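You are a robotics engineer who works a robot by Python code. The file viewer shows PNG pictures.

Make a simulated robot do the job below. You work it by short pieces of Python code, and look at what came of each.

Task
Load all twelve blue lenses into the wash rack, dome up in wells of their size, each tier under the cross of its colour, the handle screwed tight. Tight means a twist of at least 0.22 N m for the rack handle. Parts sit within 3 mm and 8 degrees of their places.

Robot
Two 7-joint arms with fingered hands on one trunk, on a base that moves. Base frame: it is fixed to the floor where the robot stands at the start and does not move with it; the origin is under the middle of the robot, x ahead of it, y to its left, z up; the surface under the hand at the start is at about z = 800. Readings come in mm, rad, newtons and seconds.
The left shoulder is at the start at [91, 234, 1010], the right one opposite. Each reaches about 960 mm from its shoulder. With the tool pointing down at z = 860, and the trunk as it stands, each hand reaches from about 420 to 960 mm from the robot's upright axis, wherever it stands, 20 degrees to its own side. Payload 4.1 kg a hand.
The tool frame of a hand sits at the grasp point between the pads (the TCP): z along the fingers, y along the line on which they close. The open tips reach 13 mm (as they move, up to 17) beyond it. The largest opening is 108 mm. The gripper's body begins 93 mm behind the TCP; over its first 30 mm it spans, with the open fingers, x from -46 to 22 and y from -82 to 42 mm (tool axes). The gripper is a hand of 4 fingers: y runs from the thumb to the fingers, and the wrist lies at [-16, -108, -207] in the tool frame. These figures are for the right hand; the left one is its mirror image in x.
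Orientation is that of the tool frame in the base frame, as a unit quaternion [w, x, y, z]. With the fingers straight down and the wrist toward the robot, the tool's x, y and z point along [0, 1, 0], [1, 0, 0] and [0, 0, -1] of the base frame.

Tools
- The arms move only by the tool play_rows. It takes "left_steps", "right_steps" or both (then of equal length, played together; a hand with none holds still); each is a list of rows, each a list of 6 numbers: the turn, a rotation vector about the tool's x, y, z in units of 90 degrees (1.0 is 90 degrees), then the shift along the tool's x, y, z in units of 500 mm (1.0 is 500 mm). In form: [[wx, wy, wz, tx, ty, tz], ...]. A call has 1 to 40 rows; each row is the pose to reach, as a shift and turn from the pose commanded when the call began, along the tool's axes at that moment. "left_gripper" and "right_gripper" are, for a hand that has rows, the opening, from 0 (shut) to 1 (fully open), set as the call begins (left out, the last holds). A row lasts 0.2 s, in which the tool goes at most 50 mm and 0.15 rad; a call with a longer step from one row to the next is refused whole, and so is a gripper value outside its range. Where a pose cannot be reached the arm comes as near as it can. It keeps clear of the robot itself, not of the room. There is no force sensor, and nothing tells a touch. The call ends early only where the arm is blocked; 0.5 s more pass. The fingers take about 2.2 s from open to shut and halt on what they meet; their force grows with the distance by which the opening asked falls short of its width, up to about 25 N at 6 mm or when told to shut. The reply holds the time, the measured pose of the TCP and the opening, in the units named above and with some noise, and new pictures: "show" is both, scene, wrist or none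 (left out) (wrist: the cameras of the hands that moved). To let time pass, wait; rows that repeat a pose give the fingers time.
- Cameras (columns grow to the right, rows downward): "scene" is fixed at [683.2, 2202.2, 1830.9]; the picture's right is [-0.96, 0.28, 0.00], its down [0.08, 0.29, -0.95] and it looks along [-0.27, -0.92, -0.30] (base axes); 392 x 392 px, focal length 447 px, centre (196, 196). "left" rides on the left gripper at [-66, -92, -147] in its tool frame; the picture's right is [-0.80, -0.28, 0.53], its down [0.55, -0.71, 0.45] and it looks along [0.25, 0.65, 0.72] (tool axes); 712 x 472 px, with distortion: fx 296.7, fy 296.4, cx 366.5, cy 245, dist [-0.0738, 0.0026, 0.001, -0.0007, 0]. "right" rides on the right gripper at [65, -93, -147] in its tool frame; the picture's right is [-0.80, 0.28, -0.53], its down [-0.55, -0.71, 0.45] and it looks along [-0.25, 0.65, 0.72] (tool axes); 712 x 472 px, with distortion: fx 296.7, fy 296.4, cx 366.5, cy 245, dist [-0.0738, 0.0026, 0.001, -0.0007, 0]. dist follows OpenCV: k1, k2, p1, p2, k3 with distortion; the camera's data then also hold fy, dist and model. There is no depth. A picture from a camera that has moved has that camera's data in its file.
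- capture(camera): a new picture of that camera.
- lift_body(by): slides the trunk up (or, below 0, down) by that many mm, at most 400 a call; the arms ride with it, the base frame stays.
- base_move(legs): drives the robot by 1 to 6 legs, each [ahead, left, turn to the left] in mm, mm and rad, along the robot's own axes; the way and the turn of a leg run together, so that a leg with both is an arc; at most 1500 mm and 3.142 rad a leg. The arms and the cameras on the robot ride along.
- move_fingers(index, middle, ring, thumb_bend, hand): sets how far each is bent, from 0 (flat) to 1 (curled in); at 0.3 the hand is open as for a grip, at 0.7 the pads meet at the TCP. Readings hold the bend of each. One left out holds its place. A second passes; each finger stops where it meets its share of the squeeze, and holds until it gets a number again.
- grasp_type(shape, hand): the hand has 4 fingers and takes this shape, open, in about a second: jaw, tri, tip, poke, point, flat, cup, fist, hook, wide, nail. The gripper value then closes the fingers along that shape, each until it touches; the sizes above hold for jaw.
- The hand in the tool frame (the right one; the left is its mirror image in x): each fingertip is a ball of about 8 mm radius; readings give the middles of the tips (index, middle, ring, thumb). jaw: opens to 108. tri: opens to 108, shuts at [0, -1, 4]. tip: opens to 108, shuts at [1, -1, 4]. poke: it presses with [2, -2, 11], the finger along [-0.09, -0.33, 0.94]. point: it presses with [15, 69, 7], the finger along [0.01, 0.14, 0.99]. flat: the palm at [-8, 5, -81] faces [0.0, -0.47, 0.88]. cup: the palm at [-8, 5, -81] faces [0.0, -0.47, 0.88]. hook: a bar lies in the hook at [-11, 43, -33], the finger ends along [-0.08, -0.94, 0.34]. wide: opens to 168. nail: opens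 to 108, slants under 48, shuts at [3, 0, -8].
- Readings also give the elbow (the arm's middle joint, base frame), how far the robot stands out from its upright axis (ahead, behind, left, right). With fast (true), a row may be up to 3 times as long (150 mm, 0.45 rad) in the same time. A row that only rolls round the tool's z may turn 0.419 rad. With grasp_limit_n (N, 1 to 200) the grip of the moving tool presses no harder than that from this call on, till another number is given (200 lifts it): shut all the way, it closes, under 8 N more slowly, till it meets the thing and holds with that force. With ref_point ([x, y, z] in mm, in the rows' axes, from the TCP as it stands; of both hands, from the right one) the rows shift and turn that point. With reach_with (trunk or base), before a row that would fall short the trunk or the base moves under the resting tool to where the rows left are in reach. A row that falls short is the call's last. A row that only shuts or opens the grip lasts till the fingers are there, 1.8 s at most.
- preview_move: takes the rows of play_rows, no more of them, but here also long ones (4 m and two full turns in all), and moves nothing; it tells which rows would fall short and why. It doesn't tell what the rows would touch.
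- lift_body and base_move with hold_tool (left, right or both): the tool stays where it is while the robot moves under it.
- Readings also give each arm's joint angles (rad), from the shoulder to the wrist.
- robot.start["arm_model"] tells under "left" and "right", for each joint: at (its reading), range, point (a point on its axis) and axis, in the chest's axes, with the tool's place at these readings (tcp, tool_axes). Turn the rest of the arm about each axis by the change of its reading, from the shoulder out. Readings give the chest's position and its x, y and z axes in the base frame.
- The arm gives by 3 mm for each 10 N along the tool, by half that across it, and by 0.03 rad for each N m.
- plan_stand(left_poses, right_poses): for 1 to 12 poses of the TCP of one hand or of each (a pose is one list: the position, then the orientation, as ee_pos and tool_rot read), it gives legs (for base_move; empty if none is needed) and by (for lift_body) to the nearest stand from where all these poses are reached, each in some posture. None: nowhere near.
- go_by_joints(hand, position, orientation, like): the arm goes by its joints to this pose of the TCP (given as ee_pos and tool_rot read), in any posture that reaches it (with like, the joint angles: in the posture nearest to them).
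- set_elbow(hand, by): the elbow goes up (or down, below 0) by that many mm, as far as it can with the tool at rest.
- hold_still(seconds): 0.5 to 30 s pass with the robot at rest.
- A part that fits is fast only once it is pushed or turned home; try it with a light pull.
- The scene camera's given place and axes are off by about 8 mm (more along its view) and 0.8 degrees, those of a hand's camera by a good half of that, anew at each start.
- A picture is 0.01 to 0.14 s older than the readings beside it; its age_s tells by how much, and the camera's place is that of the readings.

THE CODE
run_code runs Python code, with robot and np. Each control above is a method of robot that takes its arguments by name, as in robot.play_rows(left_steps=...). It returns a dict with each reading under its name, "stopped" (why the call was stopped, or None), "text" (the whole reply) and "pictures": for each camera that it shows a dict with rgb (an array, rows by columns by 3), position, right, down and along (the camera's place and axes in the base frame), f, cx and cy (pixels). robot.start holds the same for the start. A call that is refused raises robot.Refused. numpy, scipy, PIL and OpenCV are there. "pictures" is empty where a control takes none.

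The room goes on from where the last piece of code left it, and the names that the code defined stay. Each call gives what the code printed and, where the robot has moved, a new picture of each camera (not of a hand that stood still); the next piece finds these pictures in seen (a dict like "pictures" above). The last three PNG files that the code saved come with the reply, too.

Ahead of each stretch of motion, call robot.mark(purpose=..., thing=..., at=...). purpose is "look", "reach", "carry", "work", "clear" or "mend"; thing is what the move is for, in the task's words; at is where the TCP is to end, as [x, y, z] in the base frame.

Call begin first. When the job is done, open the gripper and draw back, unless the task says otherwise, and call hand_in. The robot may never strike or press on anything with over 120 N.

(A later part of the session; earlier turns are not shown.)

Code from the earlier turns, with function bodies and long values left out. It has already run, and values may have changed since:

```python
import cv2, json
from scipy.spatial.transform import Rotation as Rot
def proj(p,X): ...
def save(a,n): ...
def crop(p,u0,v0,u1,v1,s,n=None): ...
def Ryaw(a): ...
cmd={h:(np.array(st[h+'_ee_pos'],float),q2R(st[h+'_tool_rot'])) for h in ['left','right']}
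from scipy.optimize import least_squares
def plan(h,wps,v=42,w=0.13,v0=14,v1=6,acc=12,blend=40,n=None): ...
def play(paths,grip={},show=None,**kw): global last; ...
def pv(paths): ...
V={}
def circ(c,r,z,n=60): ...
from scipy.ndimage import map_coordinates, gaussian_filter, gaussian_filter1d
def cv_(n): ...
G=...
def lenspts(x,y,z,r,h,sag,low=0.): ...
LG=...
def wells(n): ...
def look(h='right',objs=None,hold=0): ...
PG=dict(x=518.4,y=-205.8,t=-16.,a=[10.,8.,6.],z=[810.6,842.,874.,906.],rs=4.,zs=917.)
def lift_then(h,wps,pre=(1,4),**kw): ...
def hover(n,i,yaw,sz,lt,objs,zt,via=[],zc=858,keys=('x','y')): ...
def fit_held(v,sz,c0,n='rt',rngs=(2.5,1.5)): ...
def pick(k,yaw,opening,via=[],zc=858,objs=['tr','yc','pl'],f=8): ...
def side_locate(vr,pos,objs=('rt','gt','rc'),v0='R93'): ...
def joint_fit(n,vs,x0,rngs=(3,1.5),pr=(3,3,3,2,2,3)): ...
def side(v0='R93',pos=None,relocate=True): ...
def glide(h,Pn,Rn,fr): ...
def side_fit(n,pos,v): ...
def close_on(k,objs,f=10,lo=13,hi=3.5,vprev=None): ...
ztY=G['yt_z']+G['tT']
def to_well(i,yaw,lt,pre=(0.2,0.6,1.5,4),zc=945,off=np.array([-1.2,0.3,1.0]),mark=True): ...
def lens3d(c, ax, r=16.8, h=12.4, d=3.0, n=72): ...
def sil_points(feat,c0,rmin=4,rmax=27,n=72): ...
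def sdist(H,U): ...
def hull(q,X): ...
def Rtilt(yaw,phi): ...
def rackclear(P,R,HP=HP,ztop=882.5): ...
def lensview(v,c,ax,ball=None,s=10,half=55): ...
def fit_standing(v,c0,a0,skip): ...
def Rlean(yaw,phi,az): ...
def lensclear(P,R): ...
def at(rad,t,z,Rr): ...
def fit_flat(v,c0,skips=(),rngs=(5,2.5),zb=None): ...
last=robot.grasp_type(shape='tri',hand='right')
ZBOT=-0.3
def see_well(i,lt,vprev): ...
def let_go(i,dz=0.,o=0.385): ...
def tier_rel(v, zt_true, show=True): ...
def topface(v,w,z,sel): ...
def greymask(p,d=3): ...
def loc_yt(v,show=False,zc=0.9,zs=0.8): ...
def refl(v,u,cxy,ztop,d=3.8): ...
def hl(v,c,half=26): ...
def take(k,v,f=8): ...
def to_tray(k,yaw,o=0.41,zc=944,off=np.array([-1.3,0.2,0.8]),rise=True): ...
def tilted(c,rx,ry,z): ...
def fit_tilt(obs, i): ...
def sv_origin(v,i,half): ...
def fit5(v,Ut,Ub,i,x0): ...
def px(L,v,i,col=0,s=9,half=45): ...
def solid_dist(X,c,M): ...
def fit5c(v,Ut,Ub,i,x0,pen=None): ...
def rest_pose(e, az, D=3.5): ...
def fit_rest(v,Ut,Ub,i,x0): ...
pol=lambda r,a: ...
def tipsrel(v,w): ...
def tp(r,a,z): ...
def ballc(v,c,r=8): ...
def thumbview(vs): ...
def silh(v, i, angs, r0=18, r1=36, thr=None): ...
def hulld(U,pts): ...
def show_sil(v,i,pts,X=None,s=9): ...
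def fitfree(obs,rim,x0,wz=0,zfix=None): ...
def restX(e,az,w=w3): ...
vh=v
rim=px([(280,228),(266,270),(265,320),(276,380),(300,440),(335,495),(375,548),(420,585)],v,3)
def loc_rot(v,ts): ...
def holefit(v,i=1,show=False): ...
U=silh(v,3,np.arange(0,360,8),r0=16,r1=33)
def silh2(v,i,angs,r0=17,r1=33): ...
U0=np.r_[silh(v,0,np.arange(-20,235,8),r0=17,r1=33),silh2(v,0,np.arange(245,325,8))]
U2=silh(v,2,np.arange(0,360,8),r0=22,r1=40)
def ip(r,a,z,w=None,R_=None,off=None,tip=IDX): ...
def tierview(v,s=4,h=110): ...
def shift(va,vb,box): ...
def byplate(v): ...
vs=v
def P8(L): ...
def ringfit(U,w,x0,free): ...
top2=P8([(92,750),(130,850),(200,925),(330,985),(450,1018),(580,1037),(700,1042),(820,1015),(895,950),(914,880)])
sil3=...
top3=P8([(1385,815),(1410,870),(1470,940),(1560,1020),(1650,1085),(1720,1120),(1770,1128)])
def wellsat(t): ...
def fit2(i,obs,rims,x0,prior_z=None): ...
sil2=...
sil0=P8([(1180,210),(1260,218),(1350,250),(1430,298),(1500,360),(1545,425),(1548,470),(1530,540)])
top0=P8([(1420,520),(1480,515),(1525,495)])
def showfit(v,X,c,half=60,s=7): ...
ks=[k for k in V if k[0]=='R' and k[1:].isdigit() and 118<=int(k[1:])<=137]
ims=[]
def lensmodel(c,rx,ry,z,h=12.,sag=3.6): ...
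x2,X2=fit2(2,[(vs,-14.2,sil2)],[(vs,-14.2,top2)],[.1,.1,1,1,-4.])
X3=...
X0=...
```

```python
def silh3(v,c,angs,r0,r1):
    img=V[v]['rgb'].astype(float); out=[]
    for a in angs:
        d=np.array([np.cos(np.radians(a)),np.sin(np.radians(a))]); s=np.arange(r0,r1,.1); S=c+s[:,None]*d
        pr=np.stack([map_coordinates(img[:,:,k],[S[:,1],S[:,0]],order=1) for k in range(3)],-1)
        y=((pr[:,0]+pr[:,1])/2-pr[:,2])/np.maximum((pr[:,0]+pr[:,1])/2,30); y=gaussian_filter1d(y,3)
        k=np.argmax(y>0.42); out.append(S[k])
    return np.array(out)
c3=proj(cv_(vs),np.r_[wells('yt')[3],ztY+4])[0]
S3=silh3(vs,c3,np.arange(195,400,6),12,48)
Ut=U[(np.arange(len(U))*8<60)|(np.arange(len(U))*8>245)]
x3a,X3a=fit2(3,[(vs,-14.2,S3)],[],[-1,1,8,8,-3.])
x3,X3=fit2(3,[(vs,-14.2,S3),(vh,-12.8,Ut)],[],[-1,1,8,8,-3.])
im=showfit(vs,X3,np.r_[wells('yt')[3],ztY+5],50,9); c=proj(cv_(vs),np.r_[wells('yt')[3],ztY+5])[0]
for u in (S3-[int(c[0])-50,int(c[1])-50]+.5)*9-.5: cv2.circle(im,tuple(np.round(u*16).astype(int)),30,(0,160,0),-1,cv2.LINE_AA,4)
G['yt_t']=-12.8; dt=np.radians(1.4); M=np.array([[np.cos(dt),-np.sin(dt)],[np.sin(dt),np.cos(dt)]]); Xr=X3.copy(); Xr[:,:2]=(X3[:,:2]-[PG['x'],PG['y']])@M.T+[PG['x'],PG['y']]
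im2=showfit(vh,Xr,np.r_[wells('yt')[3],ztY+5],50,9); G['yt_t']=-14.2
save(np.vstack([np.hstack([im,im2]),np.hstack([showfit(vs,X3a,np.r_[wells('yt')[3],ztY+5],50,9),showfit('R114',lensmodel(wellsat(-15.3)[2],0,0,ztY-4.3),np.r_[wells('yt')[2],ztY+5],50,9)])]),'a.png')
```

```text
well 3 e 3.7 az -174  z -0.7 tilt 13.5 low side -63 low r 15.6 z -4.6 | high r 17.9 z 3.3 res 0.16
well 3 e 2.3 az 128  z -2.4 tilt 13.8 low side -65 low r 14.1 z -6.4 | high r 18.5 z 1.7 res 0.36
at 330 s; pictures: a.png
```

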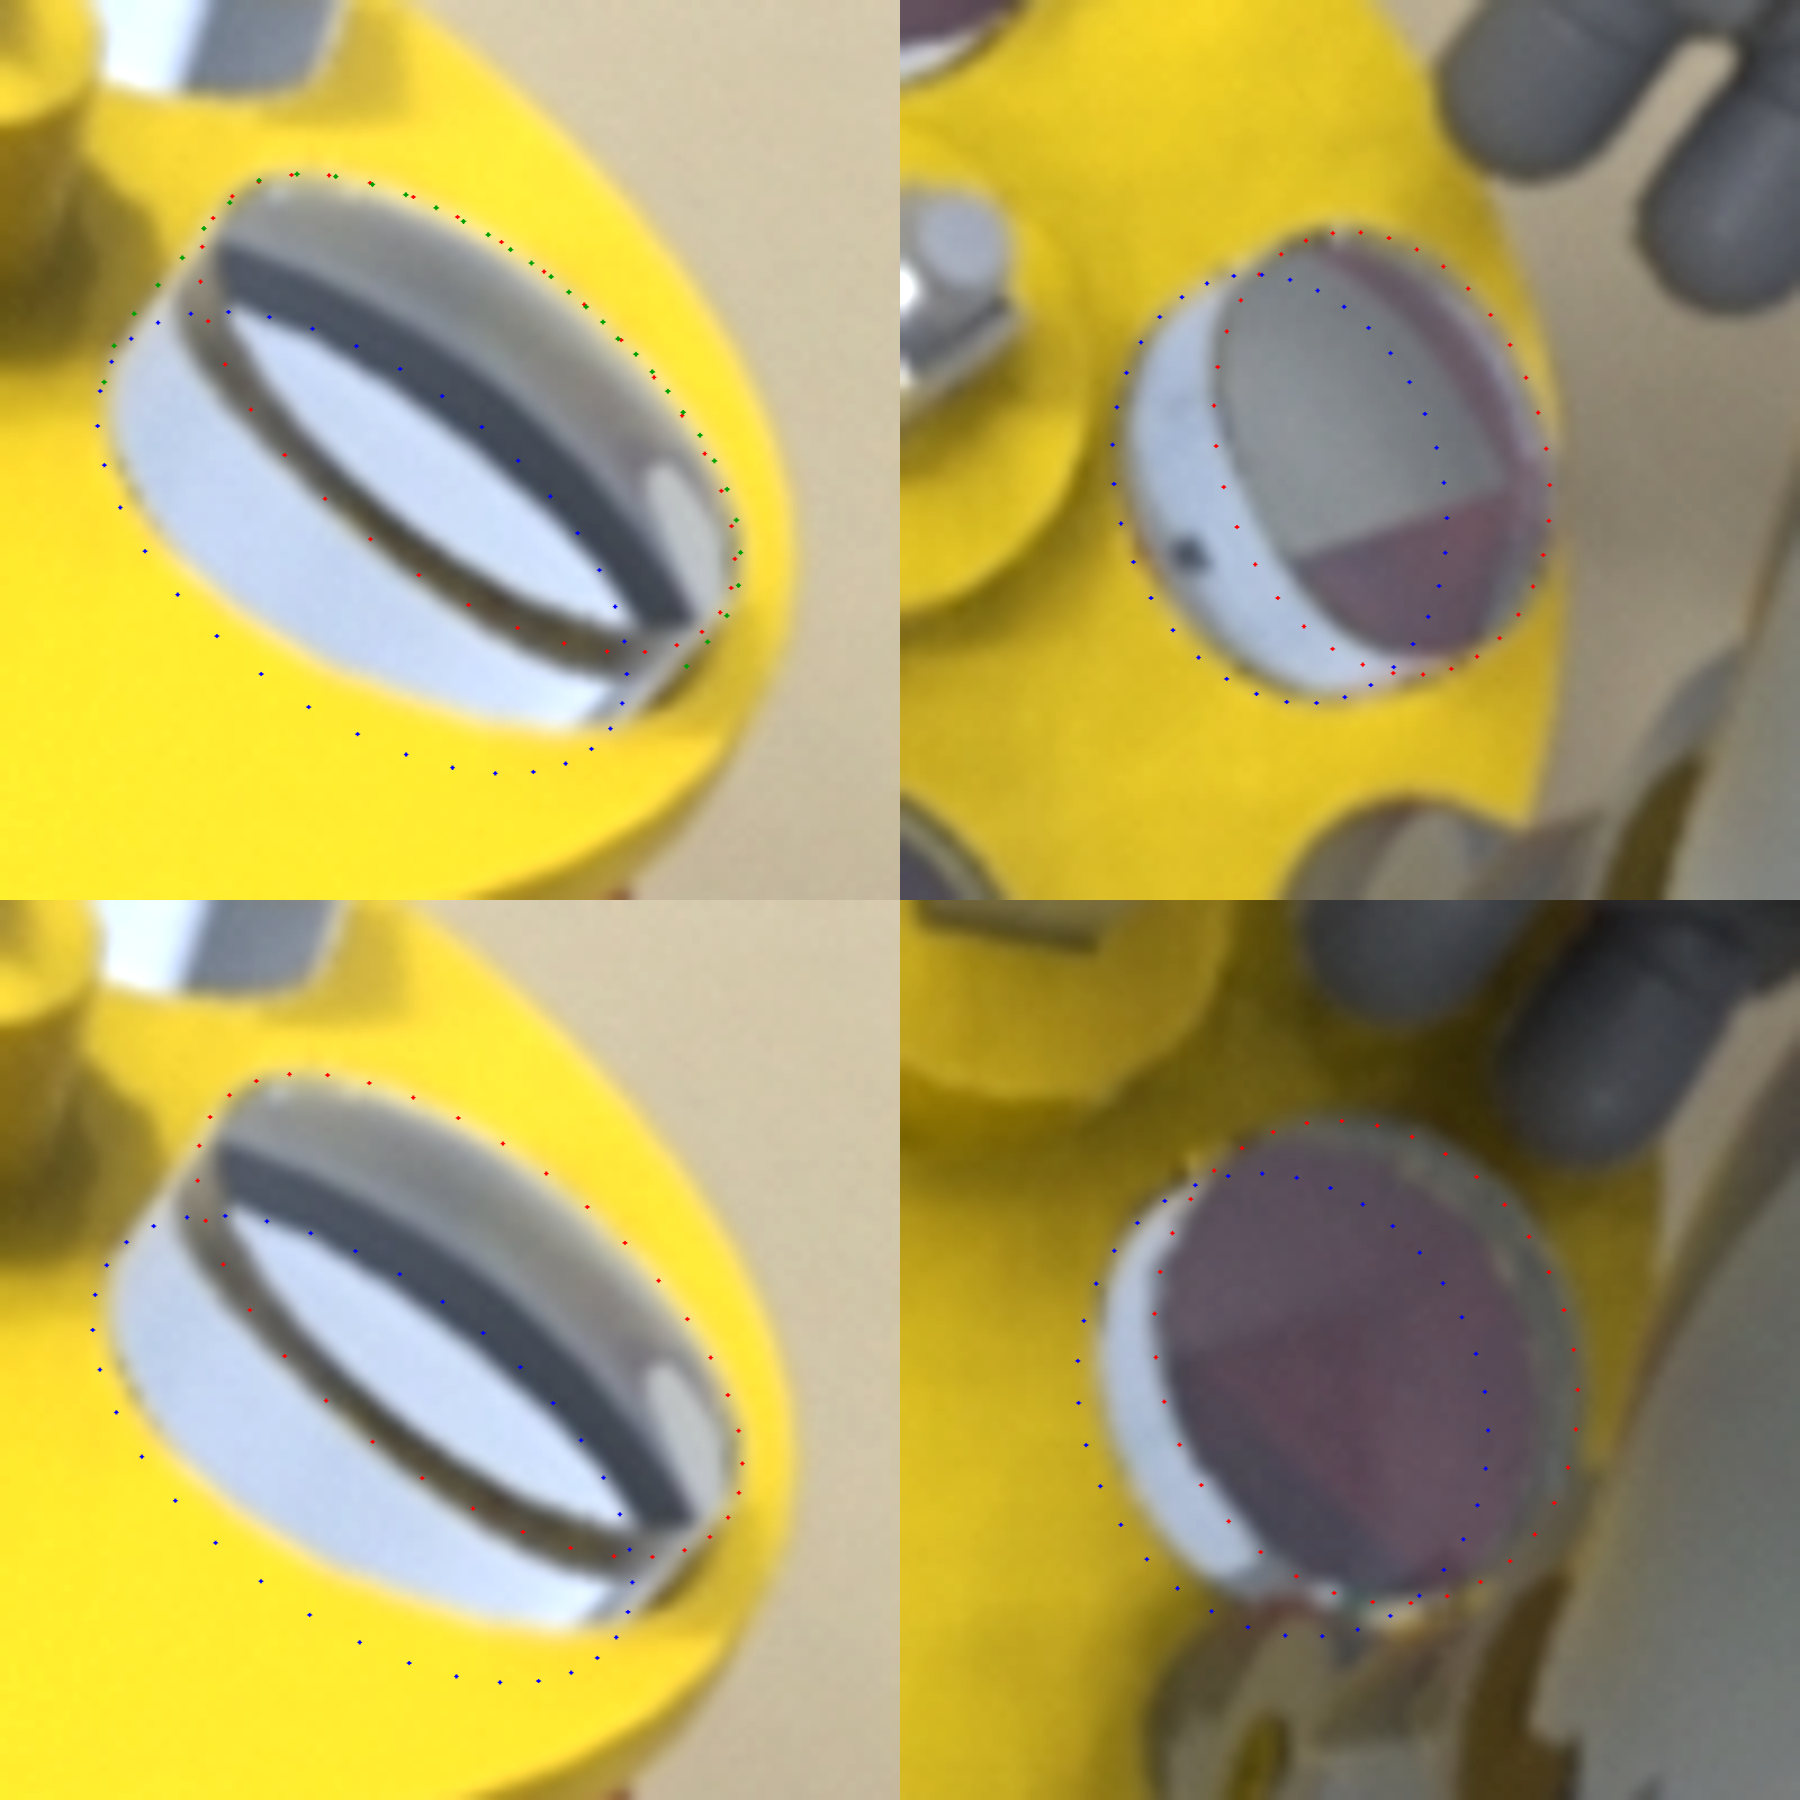

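```python
w3=wells('yt')[3]; print(w3,x3)
def Rroll(yaw,deg): return Ryaw(yaw)@Rot.from_rotvec([0,np.radians(deg),0]).as_matrix()
print(Rroll(25,14)[:,2])
for yaw in (20,25,30):
    Rg=Rroll(yaw,14); p=plan('right',[(np.array([545.,-310,925]),Ryaw(18)),(np.r_[w3,ztY+35],Rg),(np.r_[w3,ztY+8],Rg)],v=30)
    print(yaw,pv({'right':p}))
print([j['range'] for j in robot.start['arm_model']['right']['joints']] if 'joints' in robot.start['arm_model']['right'] else robot.start['arm_model']['right'])
```

```text
[ 540.40914326 -242.01742661] [-1.38704836  1.79202908 12.5818797   5.76697666 -2.36716123]
[-0.10224061  0.2192557  -0.97029573]
8 rows OK
20 True
8 rows OK
25 True
9 rows OK
30 True
{'at': [1.47847, 1.17862, -0.62867, 1.80572, -1.77692, 1.80101, -2.27294], 'range': [[-1.15192, 2.96706], [-0.40143, 2.56563], [-2.56563, 2.56563], [0.03491, 2.51327], [-2.86234, 2.86234], [-2.00713, 2.00713], [-3.00197, 3.00197]], 'point': [[66.0, -165.7, 0.6], [87.6, -233.5, 19.5], [160.5, -320.0, 39.5], [347.2, -503.3, 105.6], [408.6, -443.6, 175.0], [450.0, -234.6, 271.2], [483.4, -234.6, 227.5]], 'axis': [[-0.0012, -0.9554, 0.2954], [-0.0883, -0.2942, -0.9517], [0.6348, -0.7529, 0.1738], [-0.5688, -0.3032, 0.7645], [0.3607, 0.7435, 0.5632], [-0.6071, 0.6456, -0.4634], [0.6071, 0.0005, -0.7947]], 'slides': [False, False, False, False, False, False, False], 'tcp': [559.6, -218.3, 65.0], 'tool_axes': [[-0.0006, 1.0, 0.0002], [1.0, 0.0006, 0.0066], [0.0066, 0.0002, -1.0]]}
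at 330 s; pictures: scene
```

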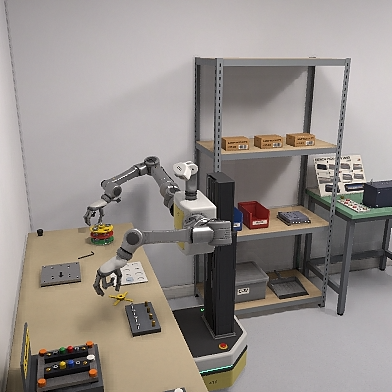

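```python
Rg=Rroll(26,13.5); ax=-Rg[:,2]   # lens axis, upward
Cb=np.r_[w3+x3[:2],ztY+x3[4]]   # middle of the lens's base
Ph=Cb+ax*38
robot.mark(purpose='mend',thing='blue lens',at=list(np.round(Cb+ax*14,1)))
r=robot.grasp_type(shape='nail',hand='right'); print(r['right_fingertips'],r['right_grip_width'])
p=plan('right',[(np.array([552.,-335,918]),Ryaw(21)),(Ph+[2,-12,3],Rg),(Ph,Rg)],v=30,v0=6,v1=2,acc=8,blend=[25,6])
print([tuple(a.round(0).tolist()) for a,b in p])
assert pv({'right':p}); play({'right':p},grip={'right':0.44},grasp_limit_n=5)
v=look(); loc_yt(v); print(last['right_fingertips'],last['right_grip_width'],last['right_bend']); vo=v
save(np.clip(crop(V[v],280,200,480,420,7)*1.5,0,255).astype(np.uint8),'a.png')
```

```text
[[0.1, 62.0, 3.3], [-9.2, -4.3, -47.3], [-27.2, -7.5, -59.8], [-6.7, -60.7, 2.2]] 105.9
[(553.0, -359.0, 861.0), (553.0, -353.0, 875.0), (552.0, -343.0, 898.0), (551.0, -322.0, 917.0), (548.0, -296.0, 919.0), (546.0, -276.0, 919.0), (545.0, -262.0, 920.0), (544.0, -252.0, 918.0), (543.0, -248.0, 917.0)]
9 rows OK
right t 333.4 pos [ 540.6 -247.3  918.1] yaw 25.9 err [-2.3  0.9  1.3] rot(mrad) [-3. -4. -2.] grip 47.5 nail q [ 1.76  1.61 -1.69  1.94 -1.14  0.76 -2.96]
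{"right joints allow a turn about the tool's z of": [6.283, 0.0]}
R163 true [ 543.5 -246.5  917.7] -cmd [0.6 1.7 0.9] [-2.8  1.5  0.6] 93
[[-0.2, 30.6, -8.2], [-9.8, -4.0, -52.0], [-26.8, -8.0, -59.1], [-1.9, -32.4, -8.6]] 47.5 [0.59, 0.93, 0.95, 0.31]
at 333 s; pictures: scene, right, a.png
```

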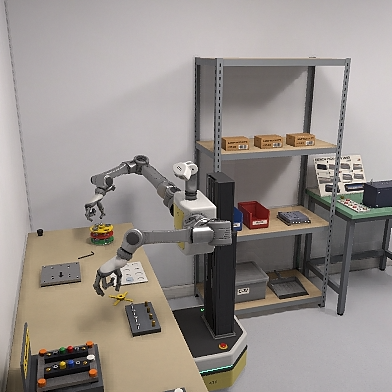

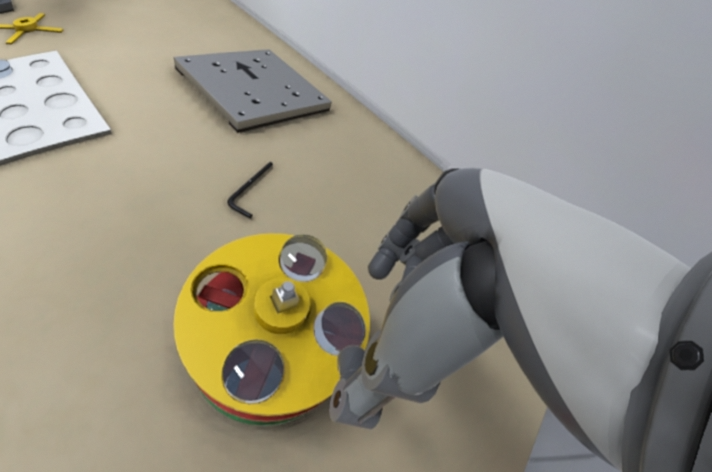

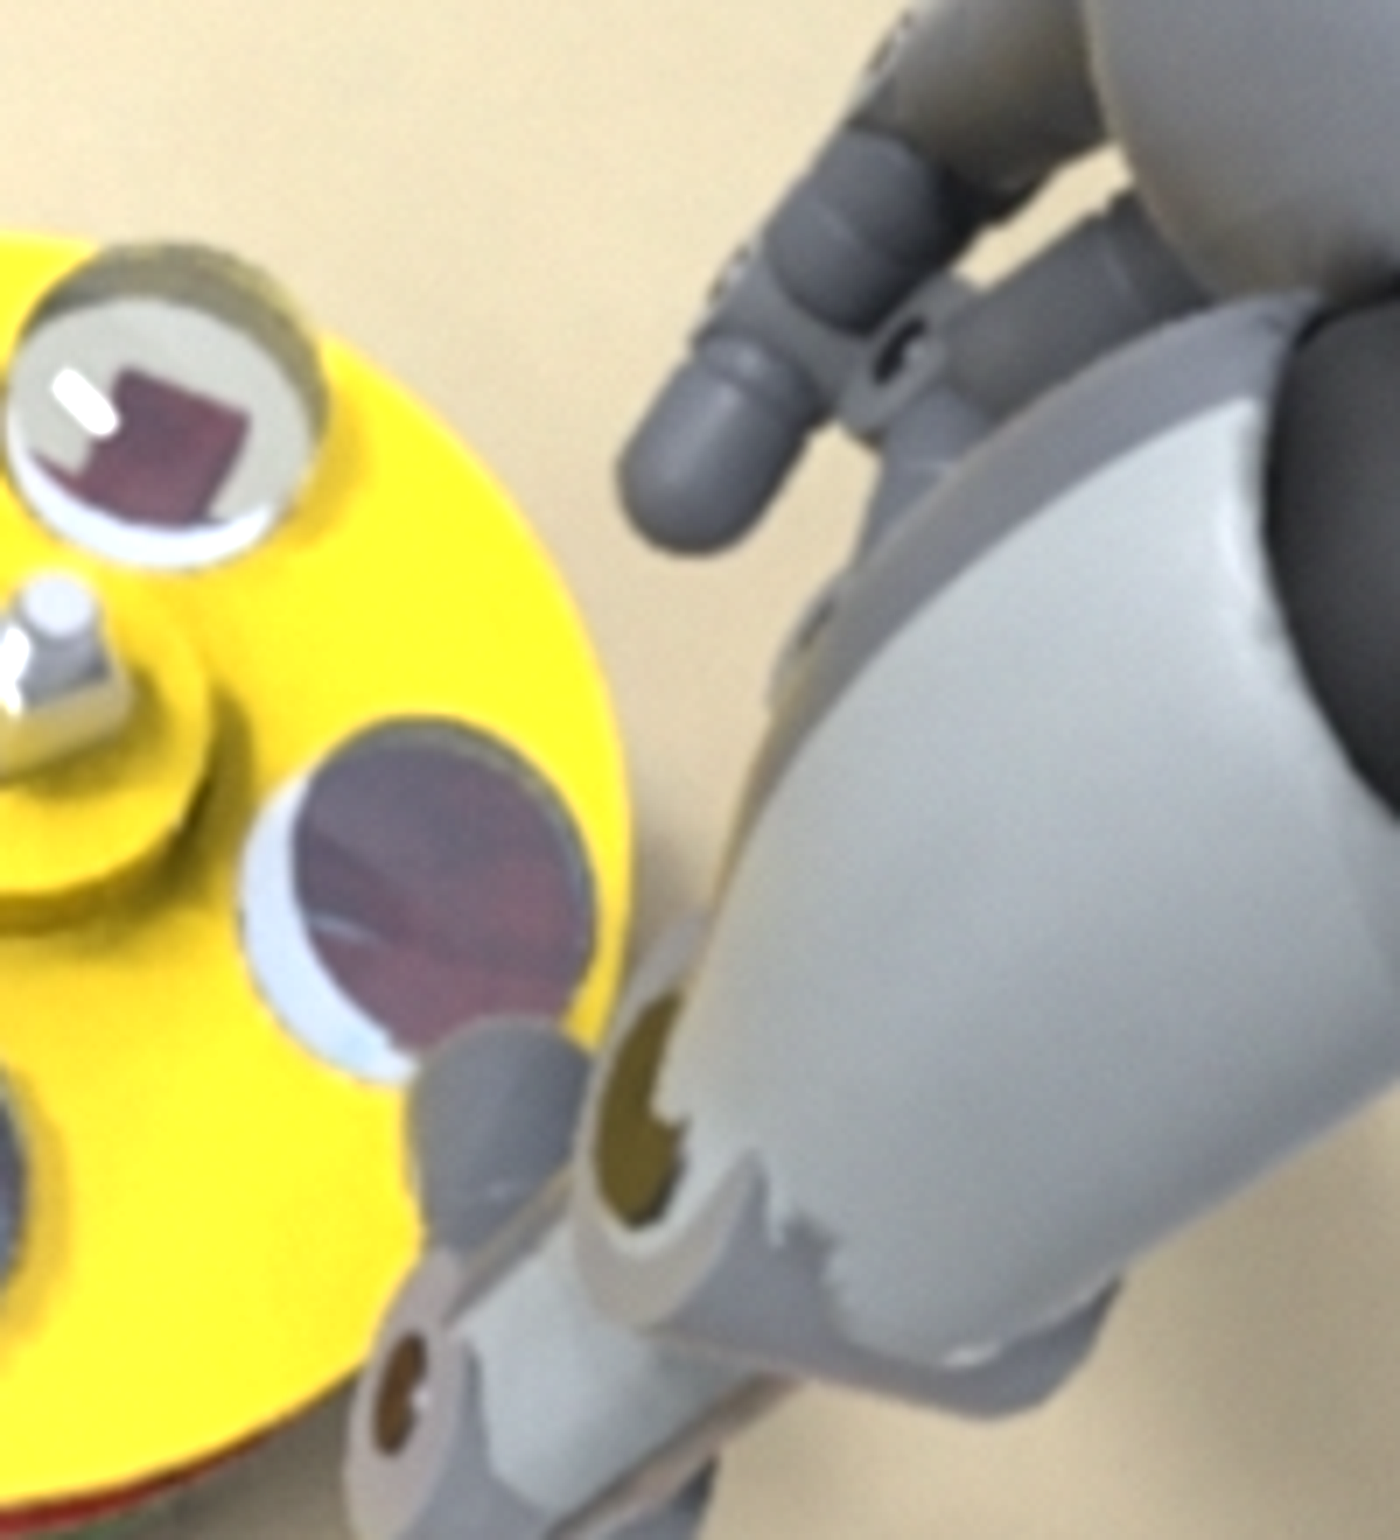

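```python
def holefit(v,i=1,show=False):
    q=cv_(v); w=wells('yt')[i]; img=V[v]['rgb'].astype(float); c=proj(q,np.r_[w,ztY-4.5])[0]; U=[]; sc=296.7*14.6/np.linalg.norm(q['position']-np.r_[w,ztY])
    for a in range(0,360,6):
        d=np.array([np.cos(np.radians(a)),np.sin(np.radians(a))]); s=np.arange(sc*.6,sc*1.65,.1); S=c+s[:,None]*d
        pr=np.stack([map_coordinates(img[:,:,k],[S[:,1],S[:,0]],order=1) for k in range(3)],-1)
        y=(pr[:,1]-pr[:,2])/(pr.sum(1)+10); y=gaussian_filter1d(y,3); hi=np.median(y[-40:]); lo=np.median(y[:30]); k=np.argmax(y>(hi+lo)/2)
        U.append(S[k])
    U=np.array(U)
    def mk(x): return [proj(q,circ(w+x[:2],x[2],z,90)) for z in (ztY-4.3,ztY-5.5)]+[proj(q,circ(w+x[:2],17.3,ztY,90))]
    def f(x): return np.max([hulld(A,U) for A in mk(x)],0)
    s=least_squares(f,[.1,.1,14.5],loss='cauchy',f_scale=.4,diff_step=1e-2); x=s.x; d=w+x[:2]-[PG['x'],PG['y']]; t=np.degrees(np.arctan2(d[1],d[0]))-45-90*i
    print(v,'shift',x[:2].round(2),'r %.2f'%x[2],'pitch r %.2f'%np.hypot(*d),'tier angle %.2f'%t,'res',np.median(np.abs(s.fun)).round(2)); return t
t_h=holefit(vh); t_o=holefit(vo)
c3=proj(cv_(vo),np.r_[w3,ztY+4])[0]
So=silh3(vo,c3,np.arange(225,395,7),12,36)
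x3,X3=fit2(3,[(vs,-14.2,S3),(vo,t_o,So)],[],[-1,1,8,8,-3.])
im=showfit(vo,X3,np.r_[w3,ztY+5],45,9)
p=V[vo]; q=cv_(vo)
img=np.clip(crop(V[vo],320,230,440,430,8)*1.5,0,255).astype(np.uint8)
for k in (0,3):
    for u in (proj(q,ballc(vo,p['Pt']+p['Rt']@p['tips'][k]))-[320,230]+.5)*8-.5: cv2.circle(img,tuple(np.round(u*16).astype(int)),24,(255,0,0),-1,cv2.LINE_AA,4)
save(im,'a.png'); save(img,'b.png')
```

```text
R155 shift [-1.33 -0.24] r 14.64 pitch r 42.89 tier angle -12.51 res 0.29
R163 shift [-0.36  0.65] r 14.73 pitch r 43.15 tier angle -14.23 res 0.24
well 3 e 2.1 az 149  z -1.7 tilt 12.9 low side -58 low r 14.5 z -5.5 | high r 18.3 z 2.0 res 0.21
at 333 s; pictures: a.png, b.png
```

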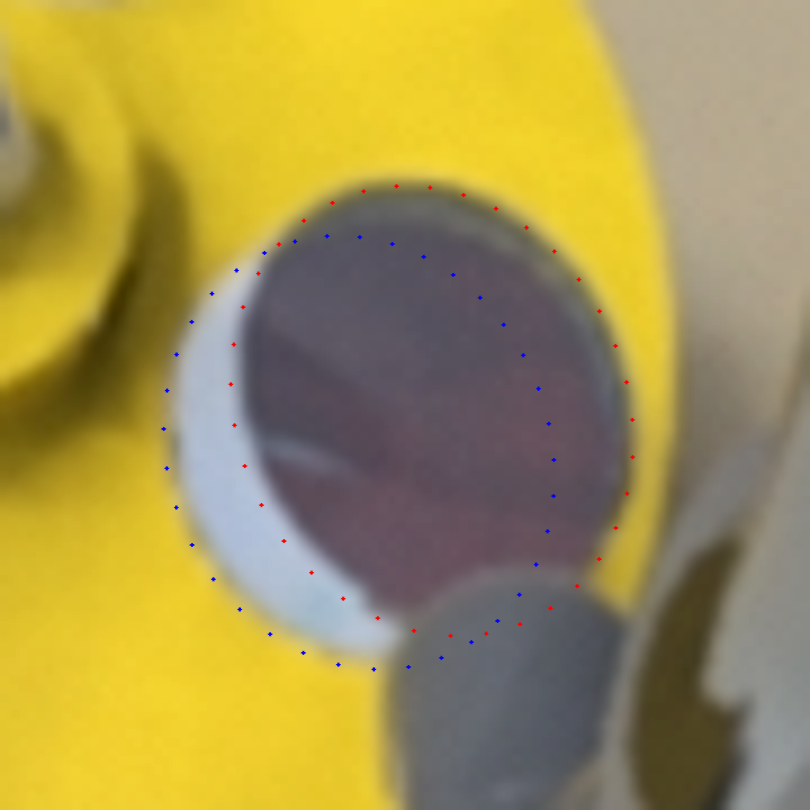

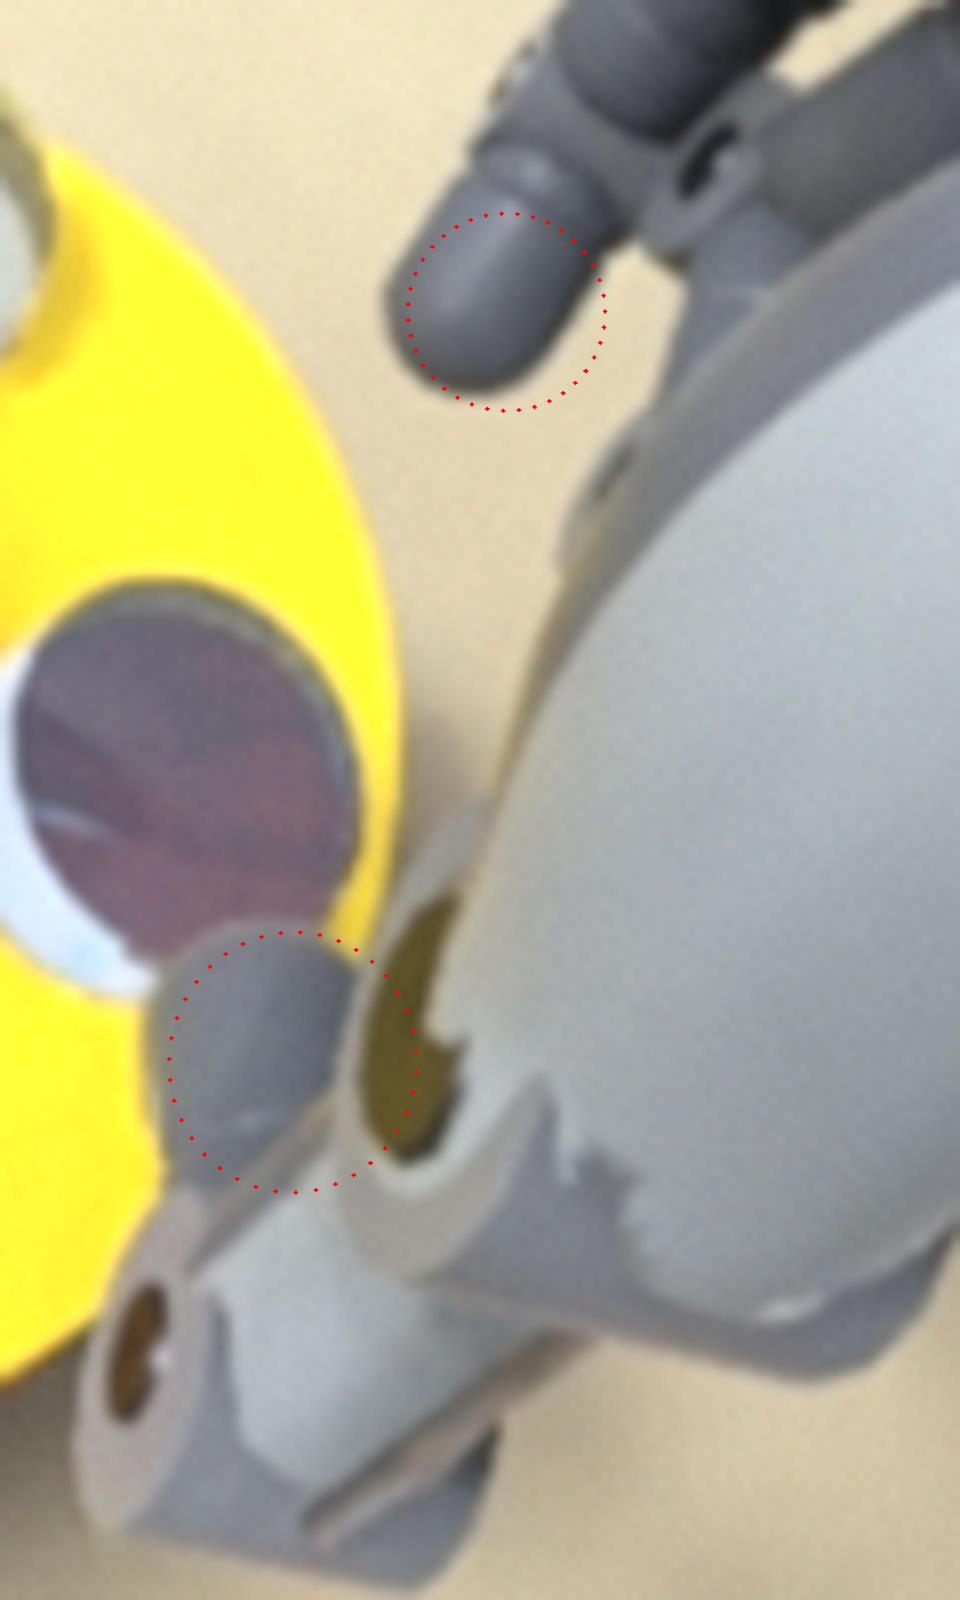

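```python
PN=np.array([1.0,-0.9,-5.8]); P,R=cmd['right']; offv=V[vo]['Pt']-P
C=np.r_[w3+[-0.5,-0.9],ztY+8.2]; Pg=C-R@PN-offv; print(Pg,P)
play({'right':[(Pg+ax*d,R) for d in (26,18,11,5.5,2,0.5,0)]})
v=look(); loc_yt(v); p=V[v]; print(last['right_fingertips'],last['right_grip_width']); vp=v
print('pinch point - target',(p['Pt']+p['Rt']@PN-C).round(1))
save(np.clip(crop(V[v],300,230,440,430,8)*1.5,0,255).astype(np.uint8),'a.png')
```

```text
[ 539.93231068 -243.91080936  883.6595313 ] [ 542.91085195 -248.19853105  916.82030245]
right t 335.1 pos [ 538.9 -243.8  886.6] yaw 25.9 err [-1.   0.1  2.9] rot(mrad) [-3. -4. -2.] grip 47.5 nail q [ 1.7   1.6  -1.71  1.97 -1.19  0.69 -2.94]
{"right joints allow a turn about the tool's z of": [6.109, 0.0]}
R164 true [ 540.5 -243.7  884.7] -cmd [0.5 0.2 1.1] [-10.6   2.9   2.2] 81
[[-0.2, 30.6, -8.2], [-9.8, -4.0, -52.0], [-26.8, -8.0, -59.1], [-1.9, -32.4, -8.6]] 47.5
pinch point - target [-0.1 -1.5  0.2]
at 335 s; pictures: scene, right, a.png
```

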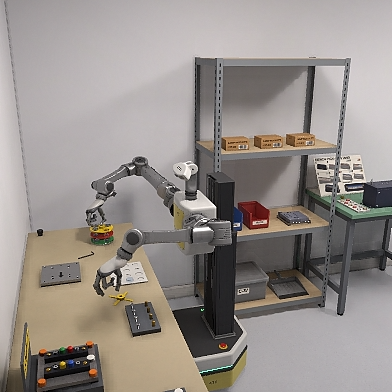

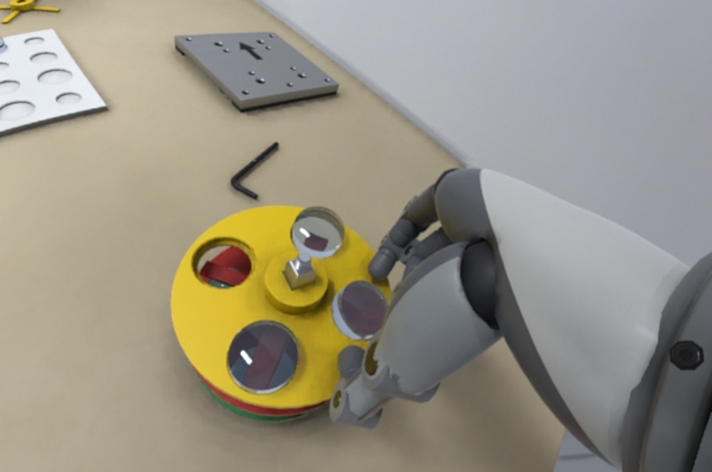

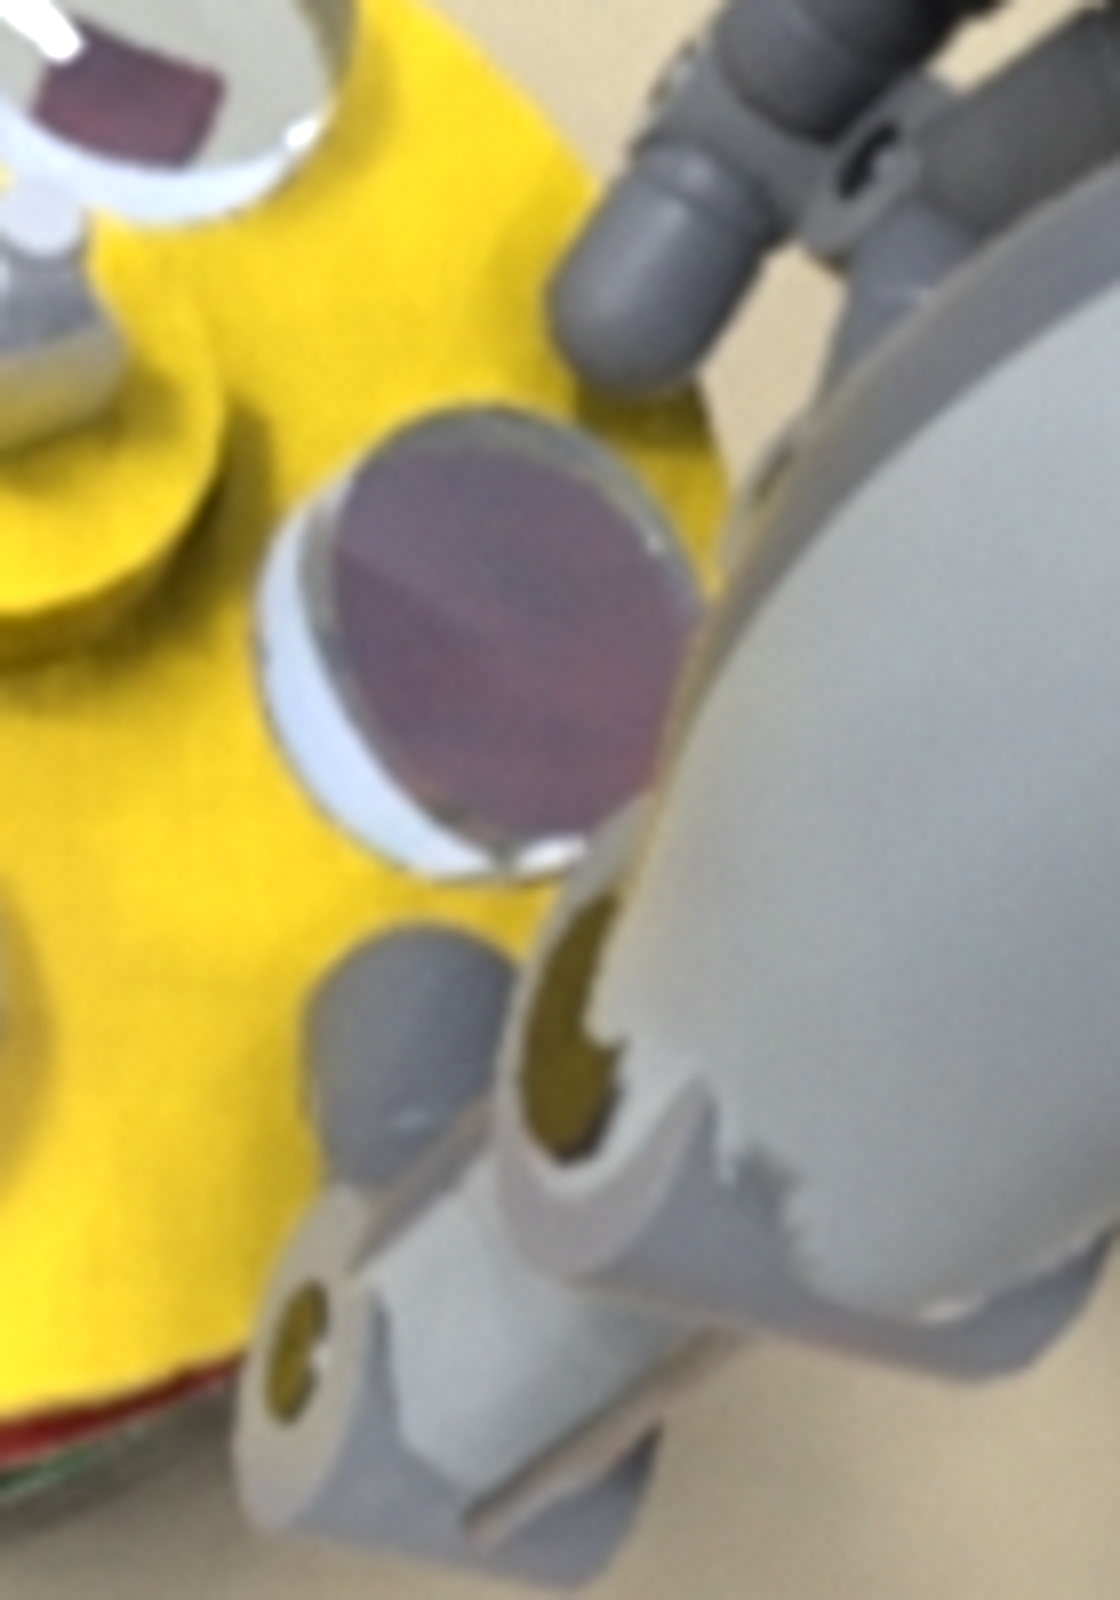

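```python
byplate(vo); byplate(vp)
save(np.hstack([tierview(vo),tierview(vp)]),'b.png')
p=V[vp]; q=cv_(vp); img=np.clip(crop(V[vp],300,240,420,400,8)*1.5,0,255).astype(np.uint8)
T=p['Pt']+(p['tips'][[0,3]]+[1,0,2.6])@p['Rt'].T
Xl=lensmodel(w3+x3[:2],x3[2],x3[3],ztY+x3[4]); Xi=p['Pt']+(lenspts(1.0,-0.9,0,16.8,12,3.6)*[1,1,-1]+[0,0,-5.8+10.6])@p['Rt'].T
for XX,col in ((ballc(vp,T[0]),(255,0,0)),(ballc(vp,T[1]),(255,0,0)),(Xl[:72:2],(0,255,0)),(Xi[:72:2],(0,0,255))):
    for u in (proj(q,XX)-[300,240]+.5)*8-.5: cv2.circle(img,tuple(np.round(u*16).astype(int)),24,col,-1,cv2.LINE_AA,4)
save(img,'a.png')
```

```text
R163 by plate [-0.1  1.5  2.3] [-2.5 -2.9 -0.4]
R164 by plate [-0.4 -0.5  2.4] [-2.  -2.5 -0.8]
at 335 s; pictures: b.png, a.png
```

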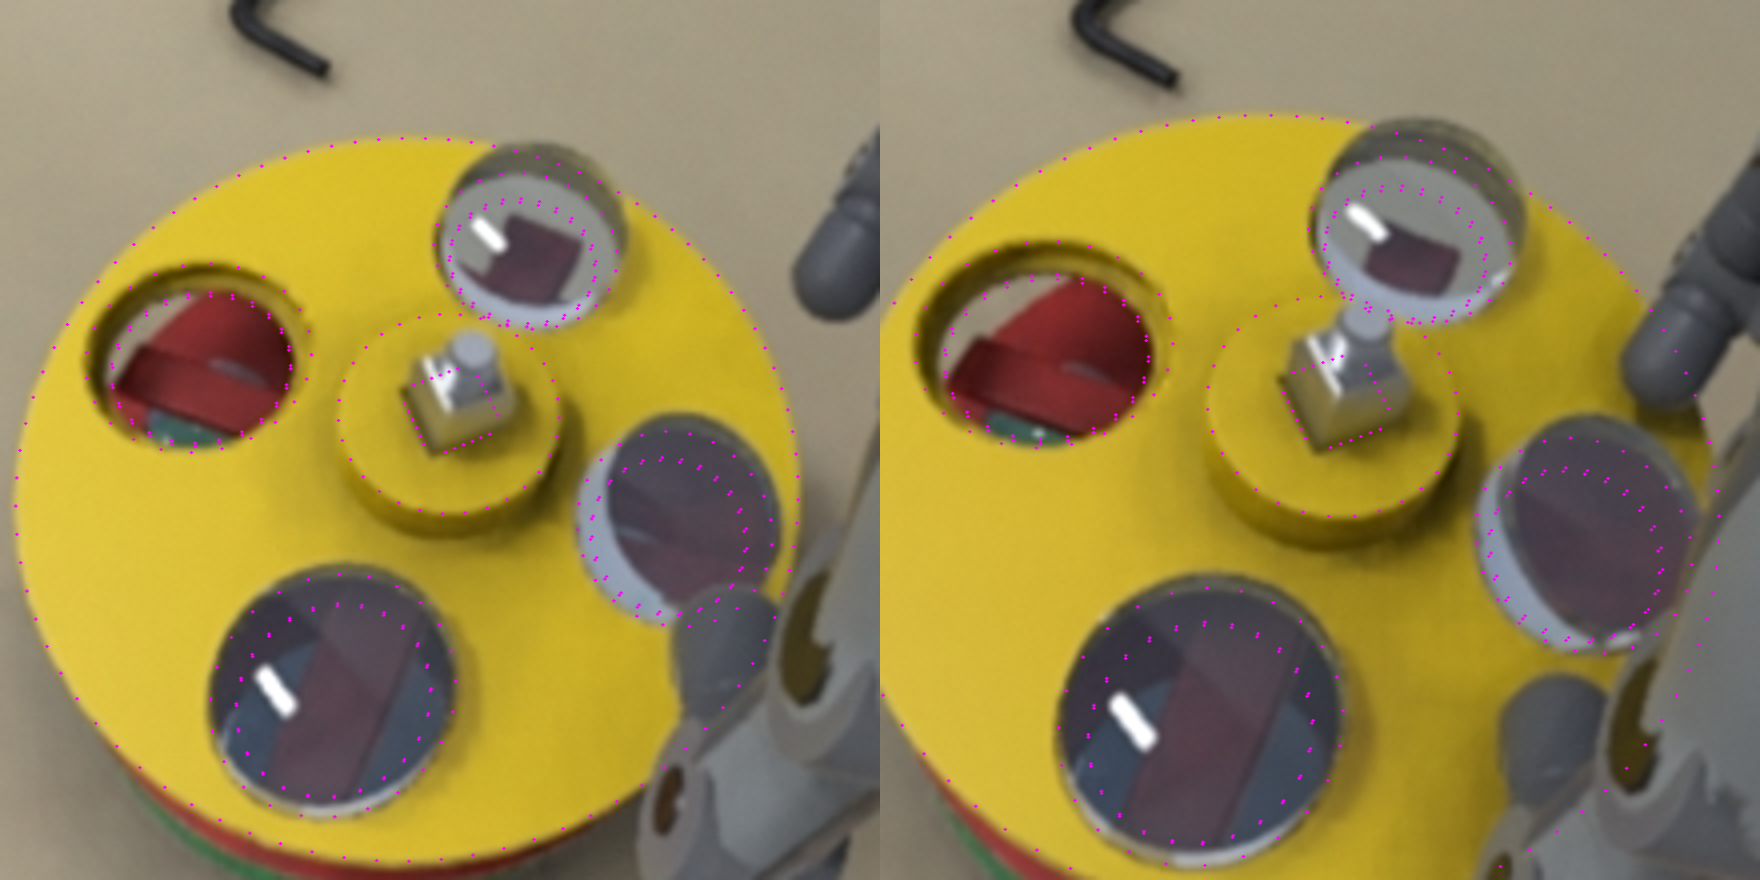

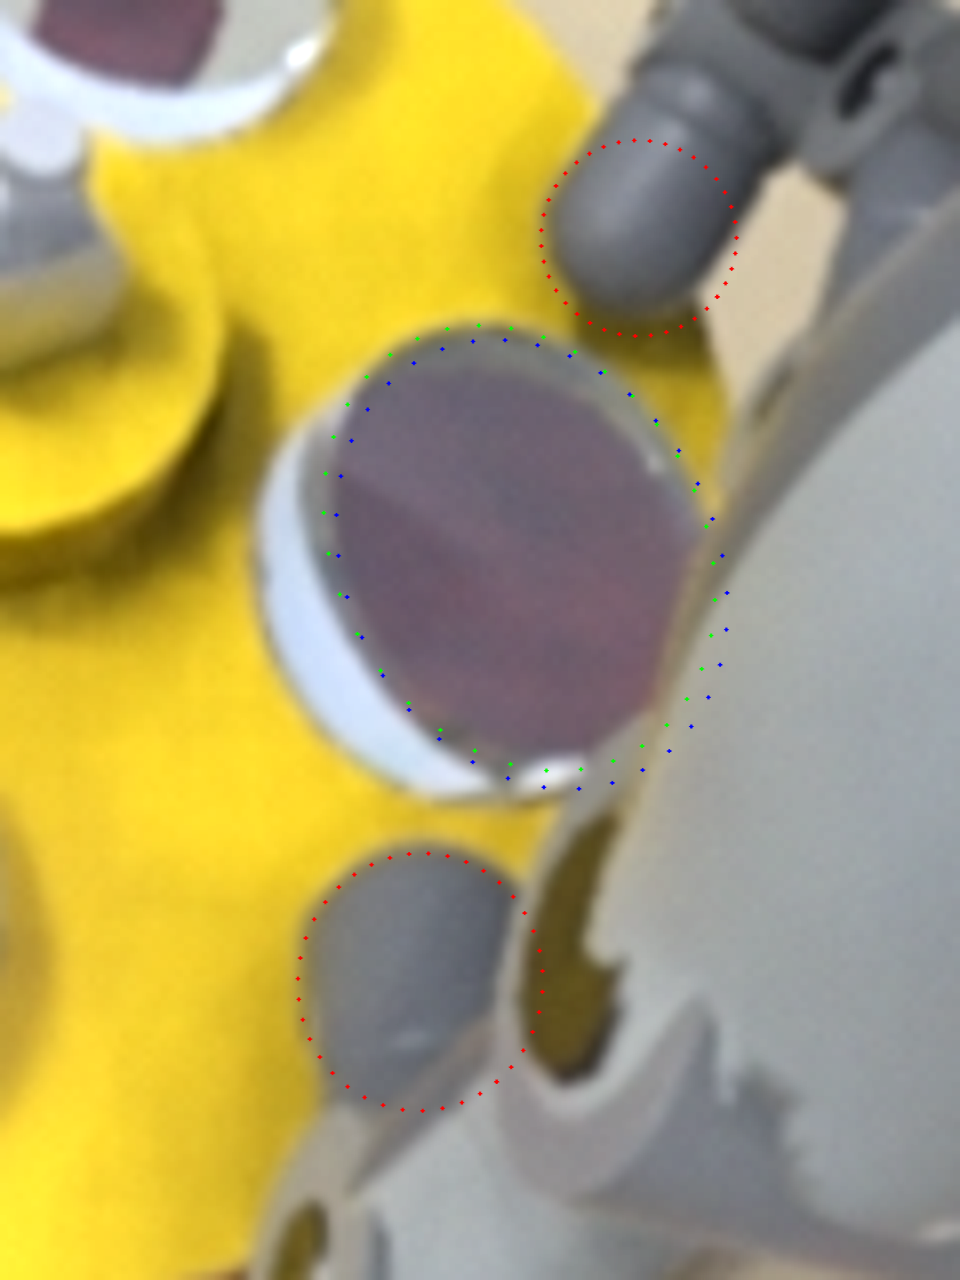

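```python
P,R=cmd['right']; P1=P+[0.1,1.7,0.0]
play({'right':[(P1,R)]*4},grip={'right':0.0},grasp_limit_n=5)
v=look(); loc_yt(v); p=V[v]; print(last['right_fingertips'],last['right_grip_width']); vq=v; byplate(v)
def pinchview(v,LH=(1.0,-0.9,4.8),extra=None,box=(290,230,420,390)):
    p=V[v]; q=cv_(v); img=np.clip(crop(V[v],*box,7)*1.5,0,255).astype(np.uint8)
    Xi=p['Pt']+(lenspts(LH[0],LH[1],0,16.8,12,3.6)*[1,1,-1]+[0,0,LH[2]])@p['Rt'].T
    for XX,col in ((Xi[:72:2],(255,0,0)),(Xi[-72::2],(0,0,255)),(circ(w3,17.3,ztY,36),(0,255,255))):
        for u in (proj(q,XX)-box[:2]+.5)*7-.5: cv2.circle(img,tuple(np.round(u*16).astype(int)),20,col,-1,cv2.LINE_AA,4)
    return img
save(np.hstack([pinchview(vp),pinchview(vq)]),'a.png')
```

```text
right t 336.5 pos [ 538.5 -242.7  886.1] yaw 25.9 err [-1.5 -0.5  2.4] rot(mrad) [-2. -2. -2.] grip 29.8 nail q [ 1.71  1.6  -1.71  1.97 -1.2   0.69 -2.93]
{"right joints allow a turn about the tool's z of": [6.109, 0.0]}
R165 true [ 540.4 -242.2  884.5] -cmd [0.4 0.  0.8] [-3.6  2.   2.4] 80
[[0.4, 21.6, -8.2], [-9.9, -4.0, -53.0], [-26.9, -6.4, -62.2], [0.3, -23.7, -9.4]] 29.8
R165 by plate [-0.5 -0.4  1.9] [-1.9 -3.  -1.3]
at 336 s; pictures: scene, right, a.png
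```

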